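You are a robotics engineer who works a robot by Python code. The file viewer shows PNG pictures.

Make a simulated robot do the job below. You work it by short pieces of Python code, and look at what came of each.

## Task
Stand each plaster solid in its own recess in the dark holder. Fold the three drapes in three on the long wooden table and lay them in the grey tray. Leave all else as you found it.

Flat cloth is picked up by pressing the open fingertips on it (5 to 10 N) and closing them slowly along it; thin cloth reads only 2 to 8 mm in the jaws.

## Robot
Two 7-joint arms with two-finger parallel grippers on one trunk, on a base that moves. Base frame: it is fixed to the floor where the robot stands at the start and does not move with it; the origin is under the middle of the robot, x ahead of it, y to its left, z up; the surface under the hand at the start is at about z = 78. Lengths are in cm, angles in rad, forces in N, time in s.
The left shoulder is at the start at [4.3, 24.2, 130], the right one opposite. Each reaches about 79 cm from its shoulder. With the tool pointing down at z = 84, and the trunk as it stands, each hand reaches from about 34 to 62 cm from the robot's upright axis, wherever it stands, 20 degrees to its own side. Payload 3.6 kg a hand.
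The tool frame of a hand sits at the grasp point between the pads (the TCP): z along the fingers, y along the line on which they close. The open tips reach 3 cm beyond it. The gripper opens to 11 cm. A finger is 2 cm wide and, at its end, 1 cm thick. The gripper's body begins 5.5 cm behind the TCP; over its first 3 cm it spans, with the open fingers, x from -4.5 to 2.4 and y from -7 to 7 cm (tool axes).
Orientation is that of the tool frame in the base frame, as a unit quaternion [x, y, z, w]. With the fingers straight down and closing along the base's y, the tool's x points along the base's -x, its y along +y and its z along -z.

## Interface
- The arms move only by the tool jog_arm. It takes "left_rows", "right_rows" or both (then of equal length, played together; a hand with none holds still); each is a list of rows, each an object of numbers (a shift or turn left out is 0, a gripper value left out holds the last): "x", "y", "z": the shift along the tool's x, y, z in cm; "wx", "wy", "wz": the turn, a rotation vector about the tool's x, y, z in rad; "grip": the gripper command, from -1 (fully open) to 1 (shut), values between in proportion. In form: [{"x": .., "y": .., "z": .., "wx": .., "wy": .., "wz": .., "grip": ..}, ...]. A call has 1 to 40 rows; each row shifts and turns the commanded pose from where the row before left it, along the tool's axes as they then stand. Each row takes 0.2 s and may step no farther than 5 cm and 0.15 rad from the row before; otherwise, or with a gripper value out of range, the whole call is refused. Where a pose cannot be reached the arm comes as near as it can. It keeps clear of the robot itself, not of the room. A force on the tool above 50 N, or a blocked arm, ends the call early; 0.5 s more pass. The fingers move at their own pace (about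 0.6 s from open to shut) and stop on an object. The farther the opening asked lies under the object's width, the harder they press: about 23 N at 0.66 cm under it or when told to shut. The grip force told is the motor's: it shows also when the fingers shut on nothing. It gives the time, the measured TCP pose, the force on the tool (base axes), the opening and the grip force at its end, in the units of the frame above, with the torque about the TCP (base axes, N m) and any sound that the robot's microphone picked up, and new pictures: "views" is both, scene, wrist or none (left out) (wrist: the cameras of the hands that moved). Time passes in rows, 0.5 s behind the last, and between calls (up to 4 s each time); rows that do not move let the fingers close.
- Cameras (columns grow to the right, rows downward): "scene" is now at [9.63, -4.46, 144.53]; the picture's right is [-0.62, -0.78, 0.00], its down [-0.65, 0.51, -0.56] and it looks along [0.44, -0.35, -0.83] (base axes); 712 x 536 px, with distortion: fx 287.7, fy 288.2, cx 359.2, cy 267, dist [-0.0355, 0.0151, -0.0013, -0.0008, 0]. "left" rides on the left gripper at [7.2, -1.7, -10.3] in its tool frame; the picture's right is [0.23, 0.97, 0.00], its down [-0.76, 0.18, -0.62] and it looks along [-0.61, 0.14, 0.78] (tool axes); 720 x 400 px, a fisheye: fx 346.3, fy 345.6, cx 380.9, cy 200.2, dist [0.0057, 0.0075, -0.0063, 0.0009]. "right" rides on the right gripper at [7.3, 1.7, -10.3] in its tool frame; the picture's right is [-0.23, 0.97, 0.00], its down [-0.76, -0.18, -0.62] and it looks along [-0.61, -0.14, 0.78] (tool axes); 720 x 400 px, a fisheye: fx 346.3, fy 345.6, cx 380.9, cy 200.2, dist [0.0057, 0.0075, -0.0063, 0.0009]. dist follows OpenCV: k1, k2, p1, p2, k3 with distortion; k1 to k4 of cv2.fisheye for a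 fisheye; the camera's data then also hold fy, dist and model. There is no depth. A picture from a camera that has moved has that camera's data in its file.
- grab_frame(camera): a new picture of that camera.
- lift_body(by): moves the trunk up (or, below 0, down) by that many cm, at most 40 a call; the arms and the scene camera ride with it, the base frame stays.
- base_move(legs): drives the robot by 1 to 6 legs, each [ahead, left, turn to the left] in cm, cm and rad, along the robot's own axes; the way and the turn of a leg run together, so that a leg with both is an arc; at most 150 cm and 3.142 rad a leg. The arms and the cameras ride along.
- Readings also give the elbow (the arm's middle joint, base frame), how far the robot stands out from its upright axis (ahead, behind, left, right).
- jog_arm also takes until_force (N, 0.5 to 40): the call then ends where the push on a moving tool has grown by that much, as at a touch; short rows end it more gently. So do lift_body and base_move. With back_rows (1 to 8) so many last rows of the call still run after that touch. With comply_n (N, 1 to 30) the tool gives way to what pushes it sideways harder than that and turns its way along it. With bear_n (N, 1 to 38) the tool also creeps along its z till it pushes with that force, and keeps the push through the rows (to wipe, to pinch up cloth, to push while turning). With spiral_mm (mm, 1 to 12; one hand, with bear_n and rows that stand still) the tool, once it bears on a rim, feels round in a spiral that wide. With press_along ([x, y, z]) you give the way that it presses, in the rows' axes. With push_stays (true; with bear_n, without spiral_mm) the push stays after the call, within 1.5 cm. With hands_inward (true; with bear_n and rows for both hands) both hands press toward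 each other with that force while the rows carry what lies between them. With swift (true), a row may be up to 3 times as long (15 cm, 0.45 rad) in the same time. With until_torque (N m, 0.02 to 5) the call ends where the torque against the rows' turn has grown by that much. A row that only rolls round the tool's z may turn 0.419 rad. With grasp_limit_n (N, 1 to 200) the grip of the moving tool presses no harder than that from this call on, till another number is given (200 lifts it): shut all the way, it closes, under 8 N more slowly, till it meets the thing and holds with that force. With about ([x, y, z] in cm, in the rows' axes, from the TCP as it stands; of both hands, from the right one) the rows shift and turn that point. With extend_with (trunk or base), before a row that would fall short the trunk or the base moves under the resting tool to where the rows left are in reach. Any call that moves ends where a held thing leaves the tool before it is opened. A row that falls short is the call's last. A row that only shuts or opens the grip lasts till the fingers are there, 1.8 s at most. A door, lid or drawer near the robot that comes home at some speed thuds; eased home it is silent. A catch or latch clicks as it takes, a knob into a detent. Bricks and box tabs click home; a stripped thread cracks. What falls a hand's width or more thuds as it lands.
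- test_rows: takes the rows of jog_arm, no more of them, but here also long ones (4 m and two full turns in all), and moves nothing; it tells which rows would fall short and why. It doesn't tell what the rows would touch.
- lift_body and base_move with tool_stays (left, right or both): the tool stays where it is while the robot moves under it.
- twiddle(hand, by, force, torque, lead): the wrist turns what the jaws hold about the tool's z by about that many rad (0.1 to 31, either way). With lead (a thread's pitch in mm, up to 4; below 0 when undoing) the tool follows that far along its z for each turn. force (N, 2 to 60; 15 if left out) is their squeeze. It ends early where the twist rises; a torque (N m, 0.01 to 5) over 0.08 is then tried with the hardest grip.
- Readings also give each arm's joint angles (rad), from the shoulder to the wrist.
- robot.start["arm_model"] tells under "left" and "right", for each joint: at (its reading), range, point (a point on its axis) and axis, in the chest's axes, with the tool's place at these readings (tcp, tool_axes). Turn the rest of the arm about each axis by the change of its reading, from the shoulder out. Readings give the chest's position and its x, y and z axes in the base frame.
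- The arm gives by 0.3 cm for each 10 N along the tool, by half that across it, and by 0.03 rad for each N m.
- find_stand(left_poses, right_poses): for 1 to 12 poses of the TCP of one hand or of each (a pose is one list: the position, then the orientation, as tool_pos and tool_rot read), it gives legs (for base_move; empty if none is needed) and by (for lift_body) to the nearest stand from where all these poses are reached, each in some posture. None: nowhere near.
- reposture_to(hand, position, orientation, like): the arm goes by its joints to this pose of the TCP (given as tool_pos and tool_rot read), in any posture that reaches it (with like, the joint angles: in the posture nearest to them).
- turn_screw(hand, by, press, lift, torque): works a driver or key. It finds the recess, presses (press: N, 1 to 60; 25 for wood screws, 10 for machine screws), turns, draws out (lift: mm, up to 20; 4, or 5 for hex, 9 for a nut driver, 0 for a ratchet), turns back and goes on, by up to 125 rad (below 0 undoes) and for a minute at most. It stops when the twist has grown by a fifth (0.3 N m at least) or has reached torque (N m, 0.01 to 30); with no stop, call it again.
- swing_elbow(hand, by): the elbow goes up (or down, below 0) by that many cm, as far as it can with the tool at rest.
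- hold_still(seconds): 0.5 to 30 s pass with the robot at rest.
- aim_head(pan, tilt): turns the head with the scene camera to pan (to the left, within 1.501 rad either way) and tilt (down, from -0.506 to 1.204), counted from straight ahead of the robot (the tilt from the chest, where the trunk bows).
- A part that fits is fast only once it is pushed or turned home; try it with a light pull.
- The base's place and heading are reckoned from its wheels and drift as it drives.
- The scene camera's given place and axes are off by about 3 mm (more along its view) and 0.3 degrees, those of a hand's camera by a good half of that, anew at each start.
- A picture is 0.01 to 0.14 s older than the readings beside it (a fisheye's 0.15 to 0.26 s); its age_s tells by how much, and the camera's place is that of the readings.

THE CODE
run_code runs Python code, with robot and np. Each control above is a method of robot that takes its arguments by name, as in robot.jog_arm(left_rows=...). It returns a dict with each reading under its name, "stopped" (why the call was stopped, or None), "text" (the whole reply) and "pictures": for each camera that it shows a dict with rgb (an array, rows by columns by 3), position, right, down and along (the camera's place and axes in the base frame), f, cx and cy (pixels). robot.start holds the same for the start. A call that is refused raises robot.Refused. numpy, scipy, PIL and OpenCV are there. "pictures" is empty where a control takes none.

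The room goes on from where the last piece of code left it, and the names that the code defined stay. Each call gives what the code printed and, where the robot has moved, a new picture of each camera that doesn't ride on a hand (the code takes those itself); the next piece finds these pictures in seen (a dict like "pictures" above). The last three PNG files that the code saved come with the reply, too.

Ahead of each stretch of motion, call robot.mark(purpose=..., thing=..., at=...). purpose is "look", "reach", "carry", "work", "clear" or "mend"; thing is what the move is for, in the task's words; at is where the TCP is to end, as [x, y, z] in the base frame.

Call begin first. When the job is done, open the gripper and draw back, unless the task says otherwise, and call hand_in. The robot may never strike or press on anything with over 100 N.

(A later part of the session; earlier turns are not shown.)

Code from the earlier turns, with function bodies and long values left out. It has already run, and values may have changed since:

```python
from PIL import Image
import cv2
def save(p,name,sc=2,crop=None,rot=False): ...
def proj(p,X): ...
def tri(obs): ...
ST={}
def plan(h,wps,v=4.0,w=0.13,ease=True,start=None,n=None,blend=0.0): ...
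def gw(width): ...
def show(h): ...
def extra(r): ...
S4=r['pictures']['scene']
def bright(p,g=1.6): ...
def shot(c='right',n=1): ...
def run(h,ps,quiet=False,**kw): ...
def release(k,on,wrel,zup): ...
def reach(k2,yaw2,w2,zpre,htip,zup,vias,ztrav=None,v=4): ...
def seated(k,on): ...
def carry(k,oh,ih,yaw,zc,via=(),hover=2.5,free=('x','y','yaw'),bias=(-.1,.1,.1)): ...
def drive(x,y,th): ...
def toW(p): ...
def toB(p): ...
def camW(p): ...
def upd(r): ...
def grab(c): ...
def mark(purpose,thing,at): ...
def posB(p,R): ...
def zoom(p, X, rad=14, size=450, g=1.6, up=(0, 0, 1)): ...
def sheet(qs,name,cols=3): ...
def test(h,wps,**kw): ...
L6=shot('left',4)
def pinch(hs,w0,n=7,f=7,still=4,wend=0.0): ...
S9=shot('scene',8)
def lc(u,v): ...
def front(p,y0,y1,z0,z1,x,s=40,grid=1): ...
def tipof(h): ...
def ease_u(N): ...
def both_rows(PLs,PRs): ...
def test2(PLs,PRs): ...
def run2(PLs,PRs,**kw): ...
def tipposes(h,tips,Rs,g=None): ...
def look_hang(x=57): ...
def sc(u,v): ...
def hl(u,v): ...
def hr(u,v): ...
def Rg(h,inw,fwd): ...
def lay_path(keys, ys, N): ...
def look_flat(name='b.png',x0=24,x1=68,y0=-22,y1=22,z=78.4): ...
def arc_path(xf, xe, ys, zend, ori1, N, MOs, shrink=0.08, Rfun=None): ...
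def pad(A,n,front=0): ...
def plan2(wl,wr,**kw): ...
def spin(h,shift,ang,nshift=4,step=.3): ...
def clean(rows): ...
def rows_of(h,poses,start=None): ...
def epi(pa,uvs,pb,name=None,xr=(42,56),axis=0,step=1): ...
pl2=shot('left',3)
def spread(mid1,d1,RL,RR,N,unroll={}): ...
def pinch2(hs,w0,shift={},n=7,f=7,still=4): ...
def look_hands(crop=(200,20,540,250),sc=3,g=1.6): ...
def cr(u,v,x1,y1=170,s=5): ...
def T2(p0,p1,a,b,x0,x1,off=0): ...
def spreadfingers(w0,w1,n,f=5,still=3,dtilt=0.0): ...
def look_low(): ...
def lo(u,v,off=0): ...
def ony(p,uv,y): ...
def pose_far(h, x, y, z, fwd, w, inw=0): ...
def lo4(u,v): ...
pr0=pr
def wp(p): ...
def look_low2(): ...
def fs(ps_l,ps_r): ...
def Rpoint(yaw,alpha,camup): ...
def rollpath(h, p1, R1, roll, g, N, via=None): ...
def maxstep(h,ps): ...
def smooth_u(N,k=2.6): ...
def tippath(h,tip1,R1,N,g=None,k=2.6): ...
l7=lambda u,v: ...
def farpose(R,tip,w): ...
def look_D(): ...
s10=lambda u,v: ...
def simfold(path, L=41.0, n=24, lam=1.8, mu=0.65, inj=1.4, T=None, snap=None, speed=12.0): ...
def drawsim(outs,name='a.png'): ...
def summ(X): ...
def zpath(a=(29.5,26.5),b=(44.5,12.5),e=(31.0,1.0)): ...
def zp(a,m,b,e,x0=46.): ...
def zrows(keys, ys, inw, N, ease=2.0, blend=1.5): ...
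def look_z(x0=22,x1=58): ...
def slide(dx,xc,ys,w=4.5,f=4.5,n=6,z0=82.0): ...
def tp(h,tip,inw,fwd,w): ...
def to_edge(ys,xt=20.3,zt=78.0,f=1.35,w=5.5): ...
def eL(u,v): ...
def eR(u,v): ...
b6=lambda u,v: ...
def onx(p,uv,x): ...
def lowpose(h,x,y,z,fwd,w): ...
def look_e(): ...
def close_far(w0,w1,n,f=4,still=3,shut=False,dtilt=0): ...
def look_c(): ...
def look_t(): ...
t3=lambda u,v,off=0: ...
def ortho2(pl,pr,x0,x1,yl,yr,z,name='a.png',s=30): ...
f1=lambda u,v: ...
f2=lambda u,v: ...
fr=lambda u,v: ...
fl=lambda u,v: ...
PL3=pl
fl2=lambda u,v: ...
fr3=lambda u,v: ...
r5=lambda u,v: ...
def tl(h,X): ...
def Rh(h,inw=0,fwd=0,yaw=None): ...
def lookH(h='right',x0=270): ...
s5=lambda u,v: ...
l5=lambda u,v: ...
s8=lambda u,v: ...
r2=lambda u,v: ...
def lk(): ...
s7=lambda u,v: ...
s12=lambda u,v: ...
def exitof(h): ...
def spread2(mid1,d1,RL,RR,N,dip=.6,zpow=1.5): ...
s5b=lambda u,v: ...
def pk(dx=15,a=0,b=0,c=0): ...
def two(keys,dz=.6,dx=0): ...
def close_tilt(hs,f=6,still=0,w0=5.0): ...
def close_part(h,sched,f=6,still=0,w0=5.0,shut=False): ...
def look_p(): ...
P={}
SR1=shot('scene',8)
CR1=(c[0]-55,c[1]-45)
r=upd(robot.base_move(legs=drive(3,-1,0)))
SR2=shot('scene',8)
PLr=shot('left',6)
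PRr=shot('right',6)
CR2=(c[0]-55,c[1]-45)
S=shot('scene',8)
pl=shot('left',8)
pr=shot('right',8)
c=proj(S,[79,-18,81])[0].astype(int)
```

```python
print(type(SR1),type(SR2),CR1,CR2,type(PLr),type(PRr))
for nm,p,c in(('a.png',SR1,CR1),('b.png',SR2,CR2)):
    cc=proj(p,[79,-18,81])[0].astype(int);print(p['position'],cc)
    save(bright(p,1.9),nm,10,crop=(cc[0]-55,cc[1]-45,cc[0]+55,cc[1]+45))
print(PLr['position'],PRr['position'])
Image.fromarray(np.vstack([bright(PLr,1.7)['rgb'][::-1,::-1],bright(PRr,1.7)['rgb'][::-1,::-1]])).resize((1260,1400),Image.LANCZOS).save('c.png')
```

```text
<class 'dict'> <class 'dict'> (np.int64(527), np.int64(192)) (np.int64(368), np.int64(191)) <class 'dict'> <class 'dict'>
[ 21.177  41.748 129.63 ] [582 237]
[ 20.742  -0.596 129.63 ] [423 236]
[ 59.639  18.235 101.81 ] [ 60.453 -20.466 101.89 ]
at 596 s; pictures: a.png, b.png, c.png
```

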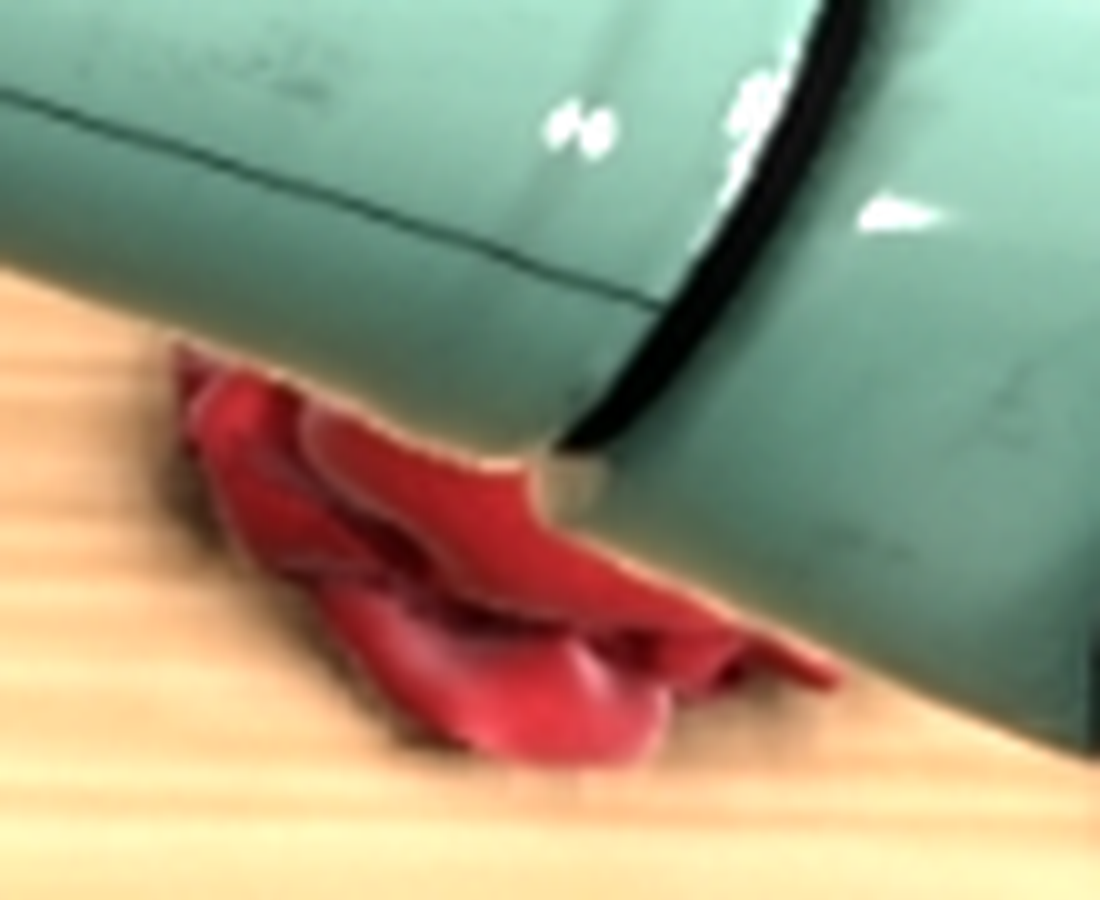

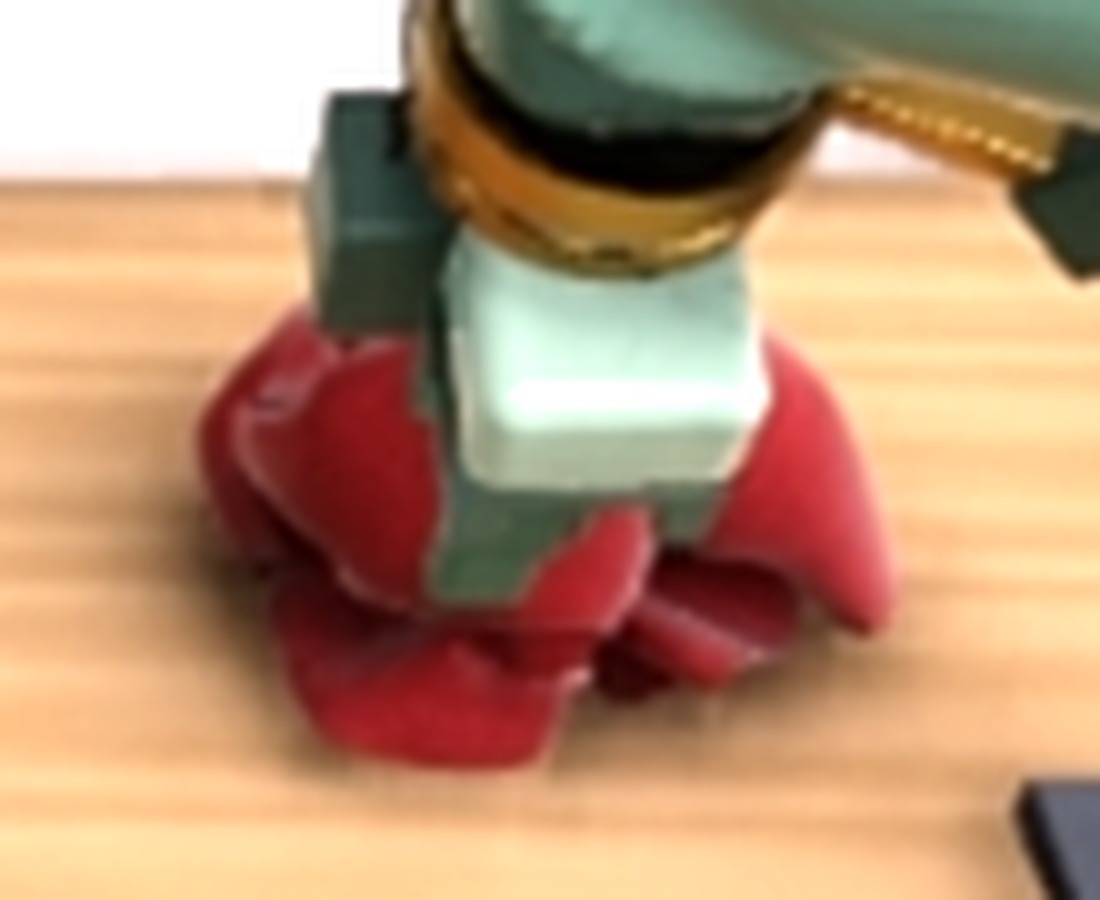

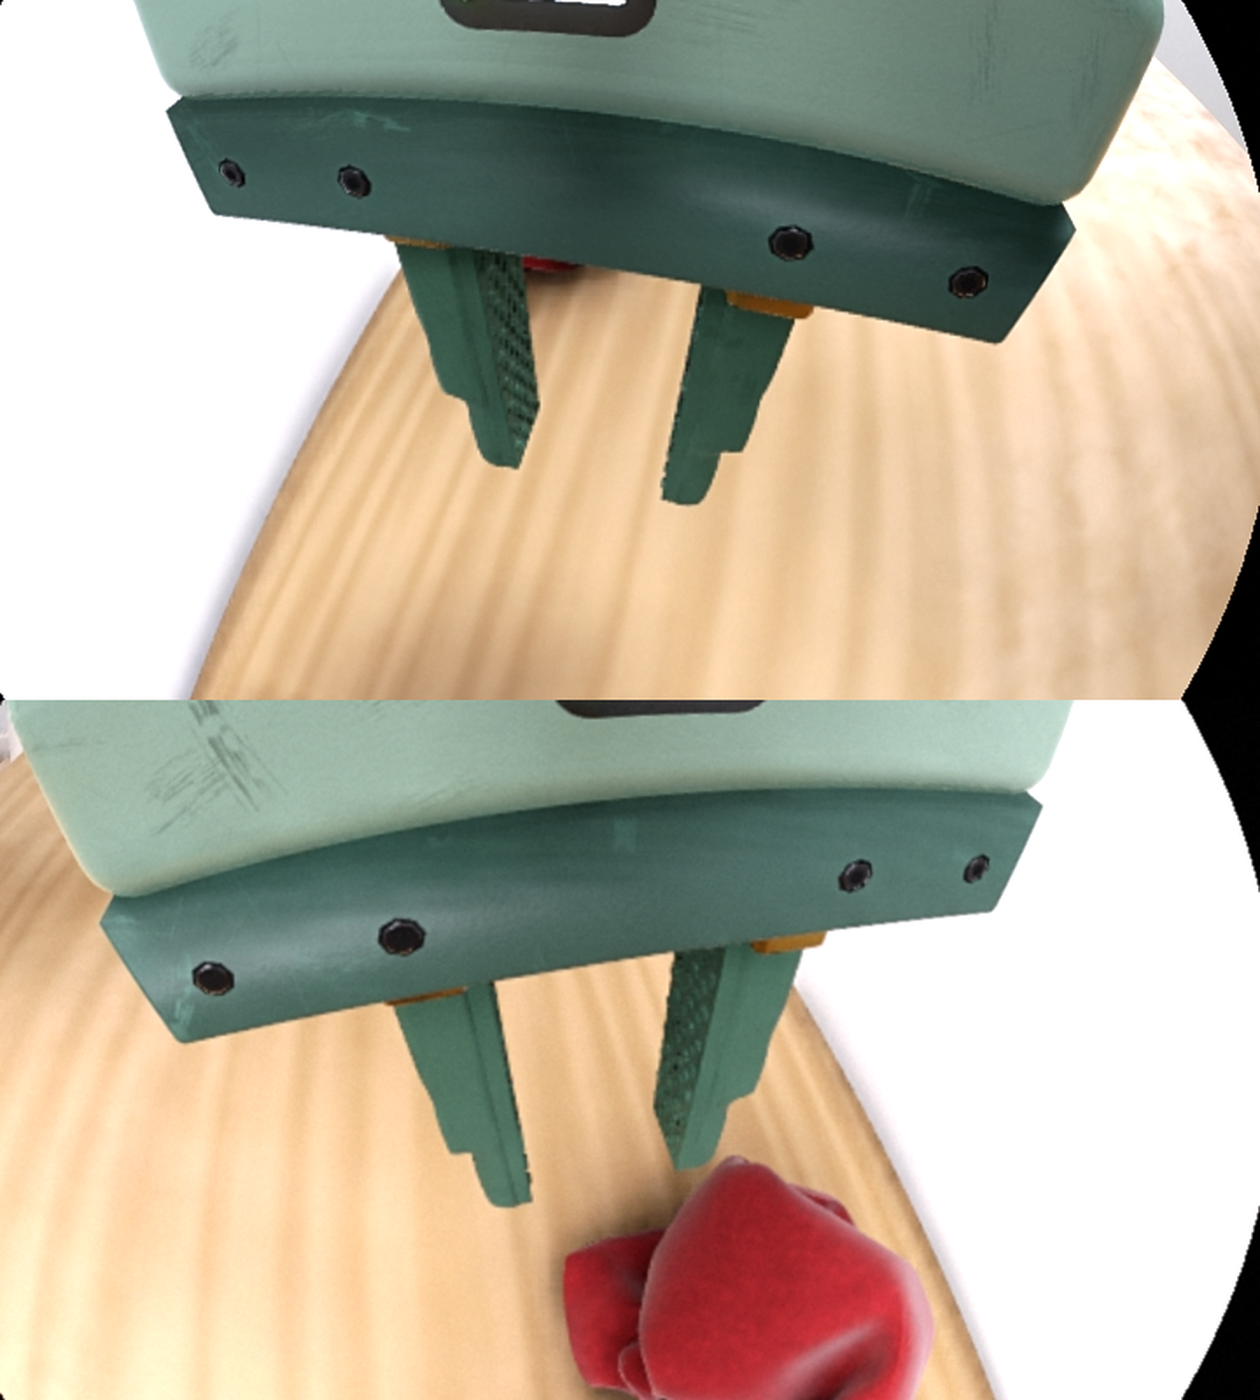

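```python
cands=[]
for k,v in list(globals().items()):
    if isinstance(v,dict) and 'rgb' in v and 'position' in v:
        try:
            X=np.array([79,-18,81.]);d=X-v['position']
            if d@np.array(v['along'])<=0: continue
            uv=proj(v,X)[0];H,W=v['rgb'].shape[:2]
            if 10<uv[0]<W-10 and 10<uv[1]<H-10:
                r=int(v['f']*11/np.linalg.norm(d));u,w=uv.astype(int);im=v['rgb'][max(0,w-r):w+r,max(0,u-r):u+r].astype(int)
                red=((im[...,0]>1.8*im[...,1])&(im[...,0]>40)).mean()
                cands.append((round(red*r*r),round(red,2),k,np.round(v['position'],0).tolist(),v['model']))
        except Exception as e: pass
cands.sort(reverse=True)
for c in cands[:30]: print(c)
```

```text
(8286, np.float64(0.45), 'Z2', [15.0, -0.0, 138.0], 'radial')
(7921, np.float64(0.43), 'PRr', [60.0, -20.0, 102.0], 'fisheye')
(7917, np.float64(0.43), 'pr', [60.0, -20.0, 102.0], 'fisheye')
(2925, np.float64(0.41), 'L6', [59.0, 16.0, 102.0], 'fisheye')
(2699, np.float64(0.43), 'pr0', [33.0, -22.0, 94.0], 'fisheye')
(1876, np.float64(0.42), 'pl2', [43.0, 17.0, 106.0], 'fisheye')
(1504, np.float64(0.19), 'PL3', [62.0, 20.0, 93.0], 'fisheye')
(532, np.float64(0.33), 'SP2', [20.0, 2.0, 130.0], 'radial')
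(496, np.float64(0.38), 'Sa', [17.0, 1.0, 138.0], 'radial')
(490, np.float64(0.38), 'S9', [15.0, -0.0, 138.0], 'radial')
(490, np.float64(0.38), 'S5', [15.0, -0.0, 138.0], 'radial')
(351, np.float64(0.22), 'p', [21.0, -1.0, 130.0], 'radial')
(351, np.float64(0.22), 'SR2', [21.0, -1.0, 130.0], 'radial')
(350, np.float64(0.22), 'S', [21.0, -1.0, 130.0], 'radial')
(325, np.float64(0.25), 'S10', [15.0, -0.0, 138.0], 'radial')
(306, np.float64(0.24), 'S4', [14.0, -20.0, 138.0], 'radial')
(277, np.float64(0.25), 'S3', [10.0, -12.0, 145.0], 'radial')
(272, np.float64(0.27), 'SR1', [21.0, 42.0, 130.0], 'radial')
(218, np.float64(0.21), 'S2', [11.0, 3.0, 145.0], 'radial')
(217, np.float64(0.17), 'S2_', [15.0, -0.0, 138.0], 'radial')
(216, np.float64(0.17), 'a2', [15.0, -0.0, 138.0], 'radial')
(91, np.float64(0.01), 'PL2', [64.0, 18.0, 101.0], 'fisheye')
(41, np.float64(0.01), 'pl0', [32.0, 20.0, 100.0], 'fisheye')
(24, np.float64(0.02), 'S0', [15.0, -0.0, 138.0], 'radial')
(24, np.float64(0.0), 'pl', [60.0, 18.0, 102.0], 'fisheye')
(24, np.float64(0.0), 'PLr', [60.0, 18.0, 102.0], 'fisheye')
(0, np.float64(0.0), 'pb', [32.0, -30.0, 100.0], 'fisheye')
(0, np.float64(0.0), 'SP1', [20.0, 42.0, 130.0], 'radial')
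(0, np.float64(0.0), 'S1', [11.0, 3.0, 145.0], 'radial')
(0, np.float64(0.0), 'R3', [38.0, -27.0, 96.0], 'fisheye')
at 596 s; pictures: none, as the robot has not moved
```

```python
def zoomat(p,X,rad=12,size=640,g=1.8):
    X=np.array(X,float);d=X-p['position'];L=np.linalg.norm(d);d/=L
    r=np.cross(d,[0,0,1.]);r/=np.linalg.norm(r);dn=np.cross(d,r)
    a=np.linspace(-rad,rad,size);A,B=np.meshgrid(a,a)
    P=X+A[...,None]*r+B[...,None]*dn
    uv=proj(p,P.reshape(-1,3)).astype(np.float32)
    return cv2.remap(bright(p,g)['rgb'],uv[:,0].reshape(A.shape),uv[:,1].reshape(A.shape),cv2.INTER_CUBIC)
X=[79,-18,81]
ims=[zoomat(globals()[k],X) for k in('Z2','SP2','Sa','S9')]
Image.fromarray(np.vstack([np.hstack(ims[:2]),np.hstack(ims[2:])])).save('a.png')
ims=[zoomat(globals()[k],X) for k in('L6','pr0','pl2','PL3')]
Image.fromarray(np.vstack([np.hstack(ims[:2]),np.hstack(ims[2:])])).save('b.png')
ims=[zoomat(globals()[k],X) for k in('S4','S3','S2','PRr')]
Image.fromarray(np.vstack([np.hstack(ims[:2]),np.hstack(ims[2:])])).save('c.png')
```

```text
at 596 s; pictures: a.png, b.png, c.png
```

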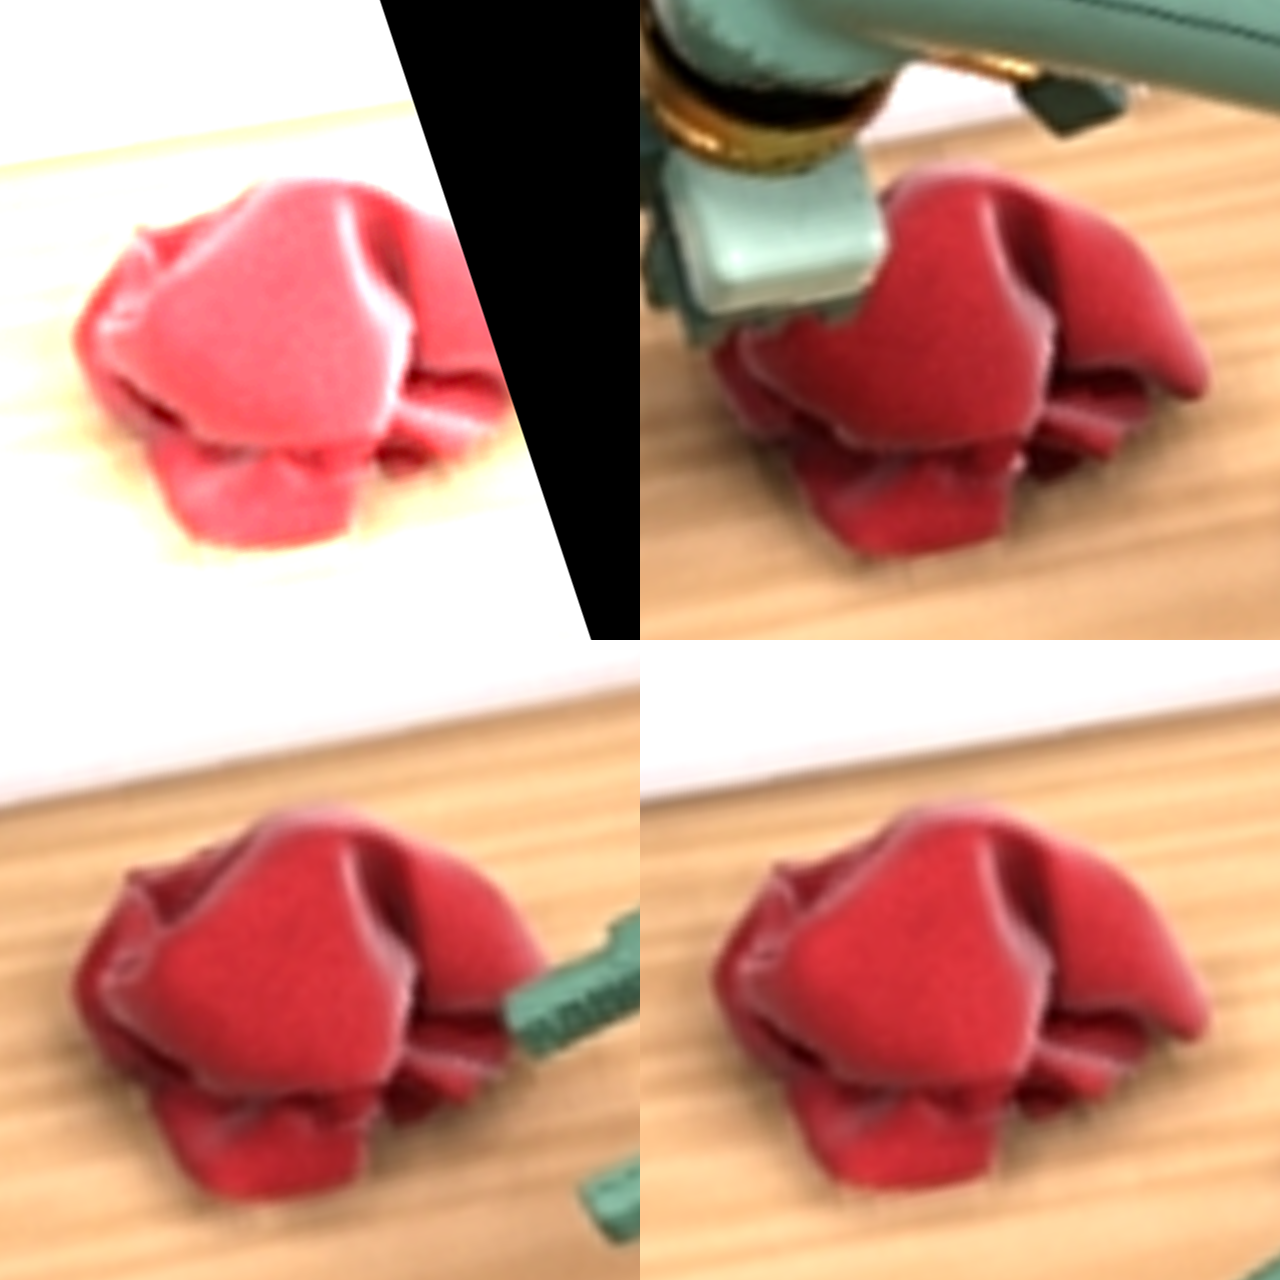

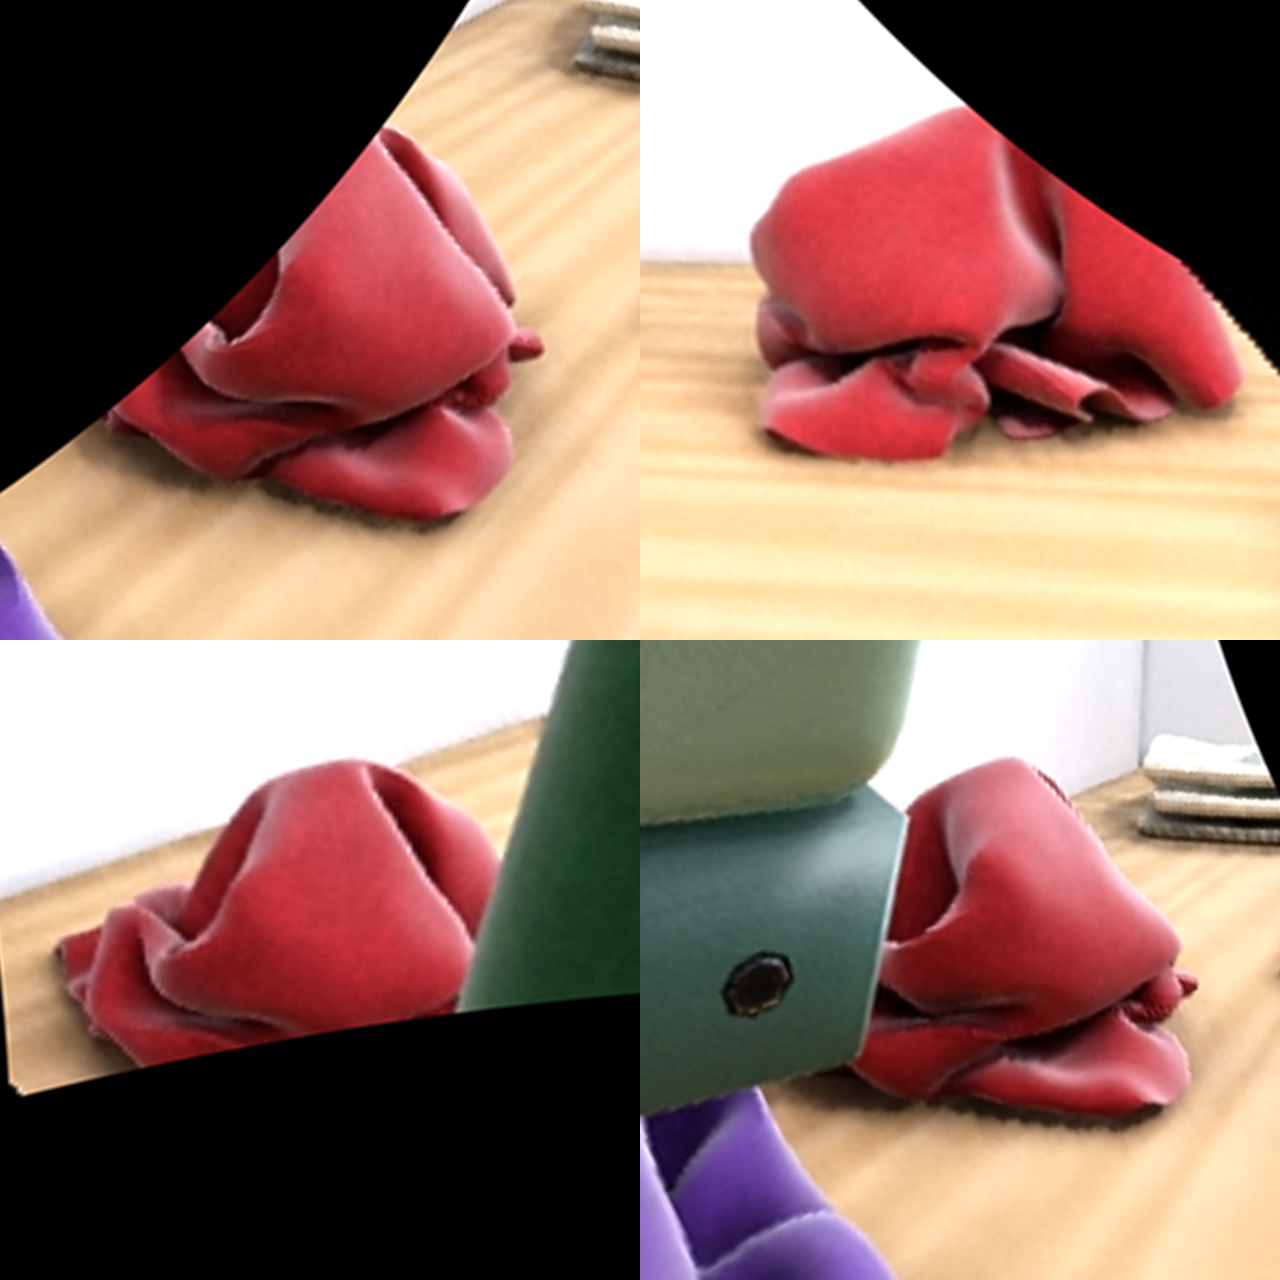

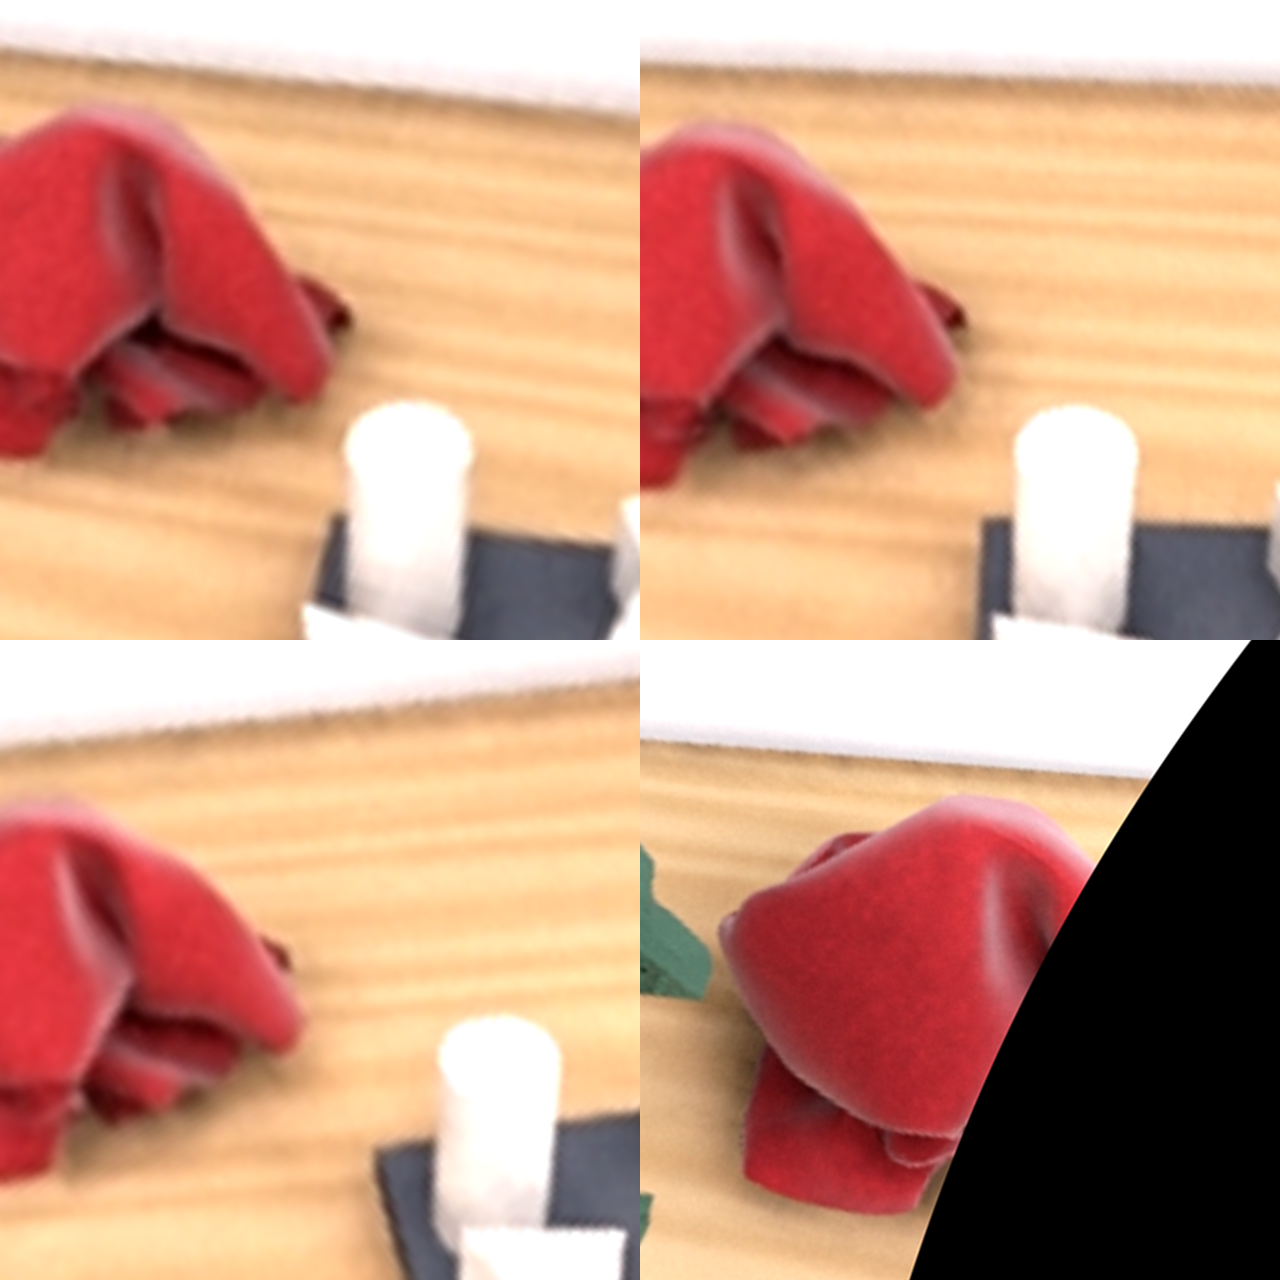

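```python
def zuv(p,X,uv,rad=12,size=640):
    X=np.array(X,float);d=X-p['position'];d/=np.linalg.norm(d);r=np.cross(d,[0,0,1.]);r/=np.linalg.norm(r);dn=np.cross(d,r)
    a=-rad+2*rad*np.array(uv,float)/(size-1);return proj(p,X+a[0]*r+a[1]*dn)[0]
def ztri(obs,X,**kw): 
    P,e=tri([(p,zuv(p,X,uv,**kw)) for p,uv in obs]);return P.round(2),e
X=[79,-18,81]
print('valley top',ztri([(S9,(345,195)),(PRr,(358,215)),(pl2,(368,128)),(L6,(385,138)),(pr0,(358,140))],X))
print('ridge foot',ztri([(S9,(412,340)),(L6,(510,320)),(pr0,(420,290)),(PL3,(540,310))],X))
print('flap left',ztri([(S9,(190,530)),(L6,(460,512)),(pr0,(125,430)),(PRr,(105,535)),(PL3,(525,465))],X))
print('left shoulder',ztri([(L6,(280,250)),(pl2,(250,240)),(PL3,(330,225)),(pr0,(155,180))],X))
# visual hull from silhouettes
def redmask(p):
    im=p['rgb'].astype(int);return (im[...,0]>1.45*im[...,1])&(im[...,0]>1.15*im[...,2])&((im[...,1]-im[...,2])<0.12*im[...,0])
xs=np.arange(66,94,.5);ys=np.arange(-30,-6,.5);zs=np.arange(78.5,92,.5)
G=np.stack(np.meshgrid(xs,ys,zs,indexing='ij'),-1);Pn=G.reshape(-1,3);keep=np.ones(len(Pn),bool)
for p in(S9,PRr,pl2,L6,pr0,PL3,S4):
    uv=proj(p,Pn).round().astype(int);H,W=p['rgb'].shape[:2];ins=(uv[:,0]>=0)&(uv[:,0]<W)&(uv[:,1]>=0)&(uv[:,1]<H)
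    im=p['rgb'].astype(int);bg=((im[...,1]>.62*im[...,0])&(im[...,0]>=im[...,1])&(im[...,1]>im[...,2]+8)&(im[...,0]>70))|(im.min(-1)>135)&(im.max(-1)-im.min(-1)<18)
    bg=cv2.erode(bg.astype(np.uint8),np.ones((2,2),np.uint8))>0
    k=np.ones(len(Pn),bool);k[ins]=~bg[uv[ins,1],uv[ins,0]];keep&=k
K=keep.reshape(G.shape[:3]);Hh=np.where(K,zs,0).max(-1)
np.set_printoptions(linewidth=220)
print('   y',ys[::-3])
for i in range(len(xs)-1,-1,-2): print(xs[i],np.where(Hh[i,::-3]>0,Hh[i,::-3]-78.3,0).round(1))
```

```text
valley top (array([ 77.28, -19.12,  88.11]), [array([ 2.4, -0.2]), array([-3.6,  6.3]), array([-1.6, -4.2]), array([ 1.5, -1.6]), array([1. , 3.4])])
ridge foot (array([ 72.51, -20.58,  82.8 ]), [array([2.4, 6. ]), array([5.3, 7.2]), array([12.9,  3.1]), array([ 3.4, 16. ])])
flap left (array([ 70.24, -11.91,  79.49]), [array([3.1, 2. ]), array([0.1, 0.4]), array([4.4, 3.3]), array([1.2, 4. ]), array([3.7, 7.8])])
left shoulder (array([ 76.62, -12.43,  86.41]), [array([-4.1,  1.2]), array([ 0.4, -1.5]), array([1.7, 7.8]), array([ 1. , -1.2])])
   y [ -6.5  -8.   -9.5 -11.  -12.5 -14.  -15.5 -17.  -18.5 -20.  -21.5 -23.  -24.5 -26.  -27.5 -29. ]
93.5 [0.  1.7 1.7 0.  0.  0.  0.  0.  0.  0.  0.  0.  0.  0.  2.2 2.2]
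92.5 [0.  2.2 2.2 0.  0.  0.  0.  0.  0.  0.  0.  0.  0.  0.  0.  0. ]
91.5 [0.  0.  0.  0.  0.  0.  0.  0.  0.  0.  0.  0.  0.  3.7 3.7 3.7]
90.5 [0.  3.7 0.  0.  0.  0.  0.  0.  0.  0.  0.  0.  0.  0.  4.2 4.2]
89.5 [0.  4.7 0.  0.  0.  0.  0.  0.  0.  0.  0.  0.  0.  5.2 5.2 5.2]
88.5 [0.  0.  5.2 0.  0.  0.7 0.  0.  0.  0.  0.  0.  0.  5.7 5.7 5.7]
87.5 [0.  0.  5.7 0.  1.2 1.2 0.  0.  0.  0.  0.  0.  0.  6.7 0.  0. ]
86.5 [0.  0.  0.  0.  2.2 2.2 1.2 0.  0.  0.  0.  0.  0.  0.  0.  0. ]
85.5 [0.  0.  0.  1.2 2.7 3.2 1.7 0.  0.  0.  0.  0.  0.  0.  0.  0. ]
84.5 [0.  0.  0.  2.2 3.7 3.7 2.7 0.2 0.  0.  0.  0.  0.  0.  0.  0. ]
83.5 [0.  0.  0.  3.2 4.2 4.7 4.2 1.2 0.2 0.  0.  0.  0.  0.  0.  0. ]
82.5 [0.  0.  1.7 3.2 5.2 5.2 4.7 1.7 0.7 0.  0.  0.  0.  0.  0.  0. ]
81.5 [0.  0.  0.7 3.7 5.7 6.2 5.7 2.7 1.7 0.  0.  0.  0.  0.  0.  0. ]
80.5 [0.  0.  0.  4.2 6.2 6.7 6.2 3.7 2.7 0.  0.  0.  0.  0.  0.  0. ]
79.5 [0.  0.  0.  4.7 6.2 7.7 7.2 4.7 3.7 0.  0.  0.  0.  0.  0.  0. ]
78.5 [0.  0.  0.  5.7 6.7 8.2 8.7 5.2 4.2 0.  0.  0.  0.  0.  0.  0. ]
77.5 [0.  0.  0.  6.2 7.2 8.7 9.2 6.2 5.2 0.  0.  0.  0.  0.  0.  0. ]
76.5 [0.  0.  0.  6.7 7.7 9.2 9.7 7.2 6.2 0.  0.2 0.  0.  0.  0.  0. ]
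75.5 [0.  0.  5.7 6.7 8.7 9.2 9.7 8.2 7.2 0.2 1.2 0.7 0.  0.  0.  0. ]
74.5 [0.  0.  6.2 0.  8.7 9.2 9.7 9.7 7.7 1.2 2.2 1.2 0.  0.  0.  0. ]
73.5 [ 0.   0.   6.2  6.2  8.7  9.2  9.7 10.2  6.7  2.2  3.2  2.2  0.   0.   0.   0. ]
72.5 [ 0.   0.   0.   0.   7.2  8.2 10.2  6.2  5.7  3.2  0.   0.   0.   0.   0.   0. ]
71.5 [0.  0.  0.  0.  6.2 7.2 9.2 5.7 0.  0.  0.  0.  0.  0.  0.  0. ]
70.5 [0.  0.  0.  0.  0.  9.2 0.  0.  0.  0.  0.  0.  0.  0.  0.  0. ]
69.5 [0. 0. 0. 0. 0. 0. 0. 0. 0. 0. 0. 0. 0. 0. 0. 0.]
68.5 [ 0.   0.   0.   0.   0.   0.   0.   0.  13.2  0.   0.   0.   0.   0.   0.   0. ]
67.5 [0. 0. 0. 0. 0. 0. 0. 0. 0. 0. 0. 0. 0. 0. 0. 0.]
66.5 [0.  0.  0.  0.  0.  0.  0.  0.  0.  6.7 0.  0.  0.  0.  0.  3.2]
at 596 s; pictures: none, as the robot has not moved
```

```python
Rg=Rh('right',0,.4)
wps=[([73.3,-16.8,92.6],Rg,gw(9)),([76.4,-17.2,87.5],Rg,gw(9))]
ps=plan('right',wps,v=2.6,blend=.8)
t=robot.test_rows(right_rows=rows_of('right',ps))['text'];print(t[:300])
if 'every row' in t and 'short' not in t:
    mark('reach','red drape',[76.4,-17.2,87.5])
    last=ps[-1];ps+=[(last[0],last[1],gw(w)) for w in(7,4.5,2)]+[(last[0],last[1],1.0)]
    run('right',ps)
    S=shot('scene',4);pr=shot('right',3);pl=shot('left',3)
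    Image.fromarray(zoomat(S,[78,-18,84],14,900)).save('a.png')
    Image.fromarray(bright(pr,1.7)['rgb'][::-1,::-1]).resize((1440,800),Image.LANCZOS).save('b.png')
```

```text
every row is in reach
t 604.8 stop None right pos [76.42, -17.14, 87.49] rot [-0.6926, 0.6935, -0.1402, 0.1404] F [-0.57, -0.28, -0.2] T [0.01, -0.08, 0.01] w 0.26 gf 11.5 q [1.55, 0.173, -1.379, 0.653, 1.508, -1.351, -0.677] elb [42.02, -27.43, 107.91] chest [9.67, -0.48, 114.24]
  >> left_mean force: [-0.49, -0.51, -0.37]
  >> right_mean force: [-0.53, -0.16, -0.16]
  >> right joints allow a turn about the tool's z of: [3.665, -2.269]
at 605 s; pictures: scene, a.png, b.png
```

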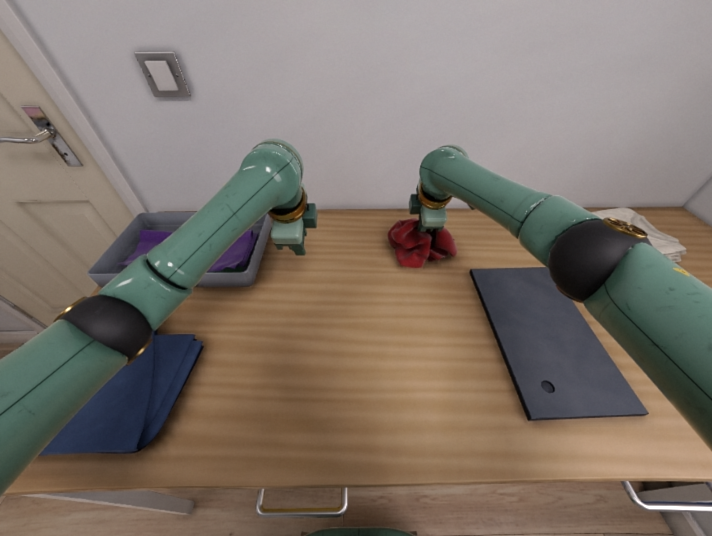

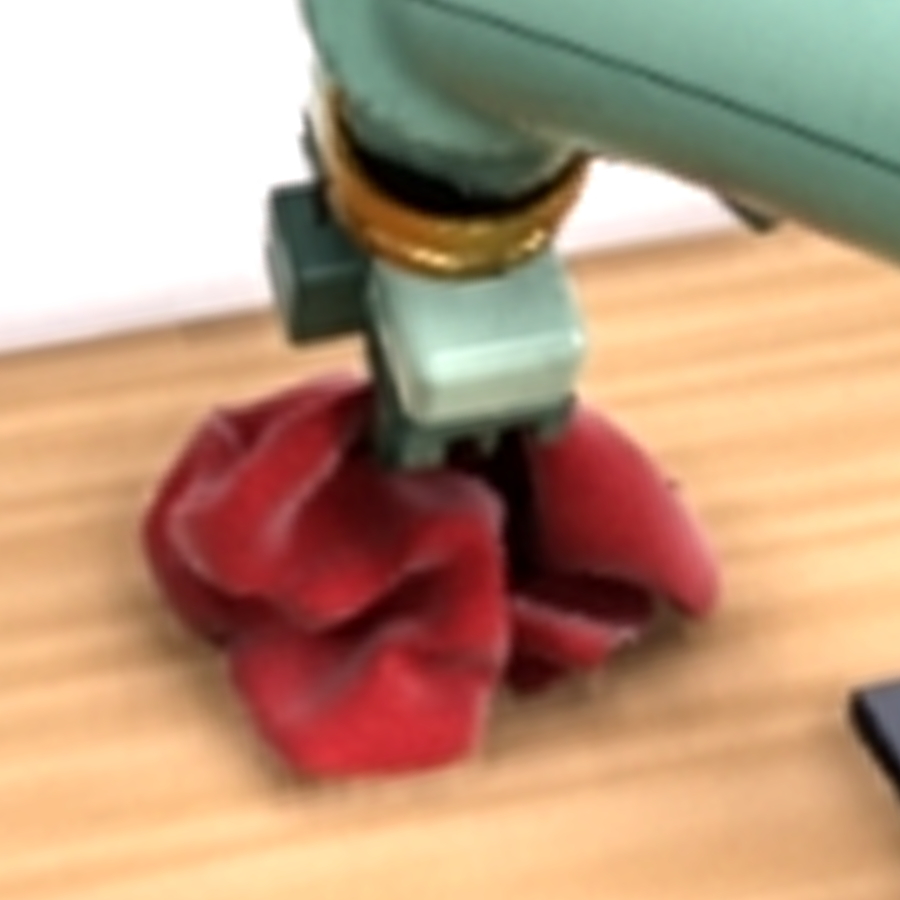

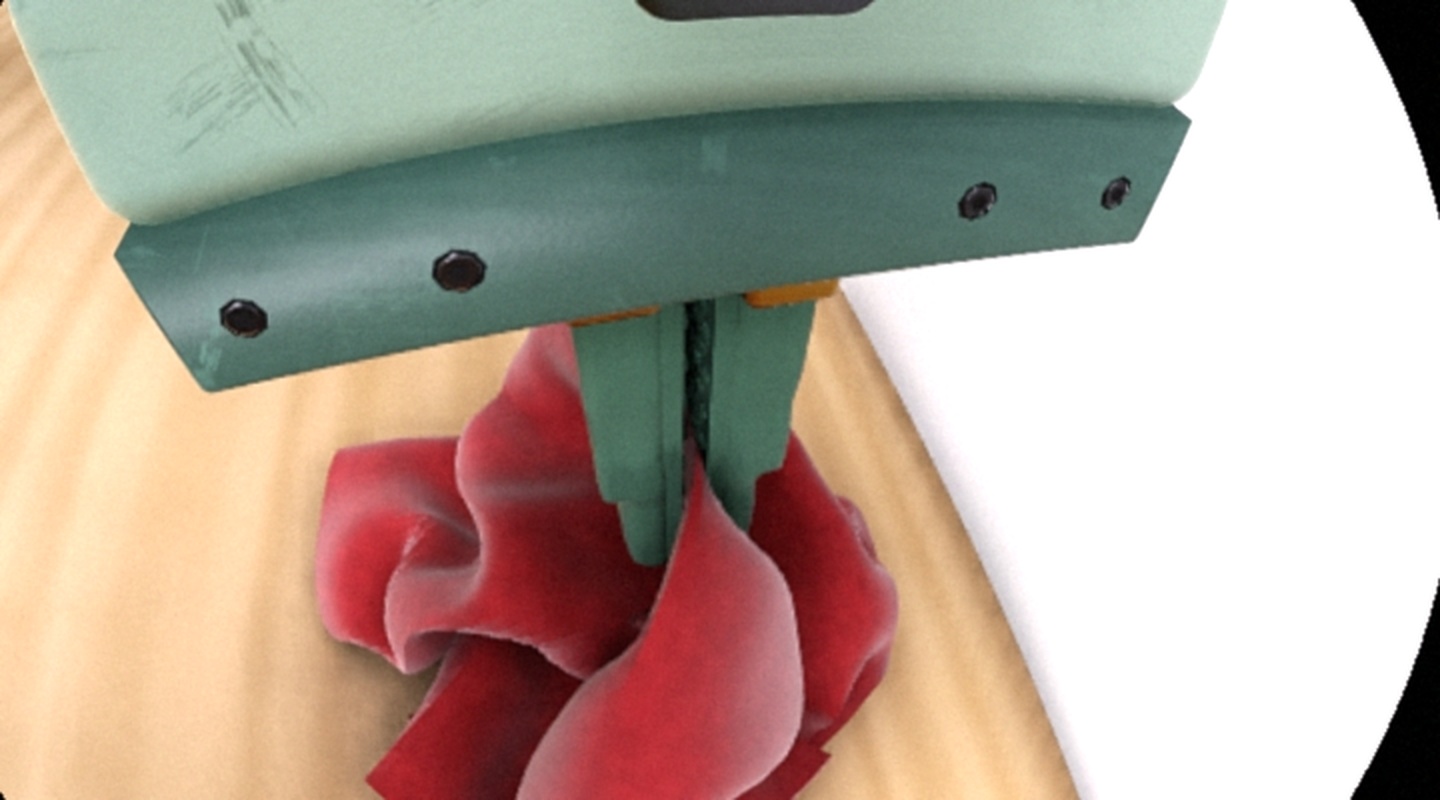

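```python
wr=[([73,-15,101],Rh('right',.1,.48),None),([52,-5,118],Rh('right',.4,.5),None)]
wl=[([58,17,94],Rh('left',.6,.32),gw(4)),([50,19,93],Rh('left',1.2,.25),gw(4))]
PL,PR=plan2(wl,wr,v=3.0,blend=1.5)
if test2(PL,PR):
    mark('carry','red drape',[52,-5,126])
    run2(PL,PR)
    r=upd(robot.lift_body(by=8));show('left');show('right')
```

```text
16 rows: every row is in reach
t 608.5 stop None left pos [50.01, 19.02, 93.06] rot [0.6289, 0.53, -0.3233, 0.468] F [-0.42, -0.66, -0.4] T [-0.04, -0.01, 0.06] w 4.03 gf 0.0 q [0.459, 0.606, -0.073, 1.829, 2.311, -1.735, -0.782] elb [21.43, 41.19, 89.81] chest [9.65, -0.48, 114.25]
t 608.5 stop None right pos [51.87, -5.04, 118.02] rot [-0.7077, 0.6353, -0.0361, 0.307] F [-0.83, -0.61, -0.8] T [0.08, -0.12, -0.01] w 0.26 gf 12.2 q [2.054, 0.55, -1.258, 1.911, 2.093, -1.716, 0.269] elb [37.94, -38.75, 122.8] chest [9.65, -0.48, 114.25]
  >> left joints allow a turn about the tool's z of: [2.967, -4.538]
  >> right joints allow a turn about the tool's z of: [3.491, -3.84]
t 610.0 stop None left pos [50.04, 18.97, 100.93] rot [0.6278, 0.5308, -0.3242, 0.468] F [-0.44, -0.46, -0.5] T [-0.06, -0.01, 0.07] w 4.03 gf 0.0 q [0.529, 0.768, -0.332, 1.721, 2.375, -1.496, -0.969] elb [20.99, 44.65, 101.9] chest [7.12, -0.44, 122.21]
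t 610.0 stop None right pos [52.0, -4.97, 125.79] rot [-0.7078, 0.6363, -0.0343, 0.3049] F [-0.84, -0.51, -0.7] T [0.06, -0.11, -0.02] w 0.26 gf 11.5 q [2.004, 0.536, -1.326, 1.815, 2.075, -1.642, 0.159] elb [35.37, -38.28, 131.4] chest [7.12, -0.44, 122.21]
at 610 s; pictures: scene
```

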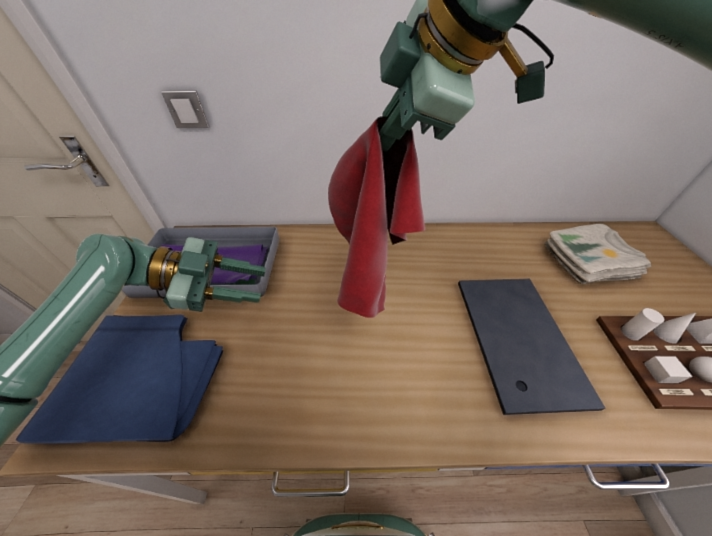

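```python
S,pl=lookH('left',280)
pr=shot('right',3);Image.fromarray(bright(pr,1.7)['rgb'][::-1,::-1]).resize((1440,800),Image.LANCZOS).save('c.png')
```

```text
at 611 s; pictures: a.png, b.png, c.png
```

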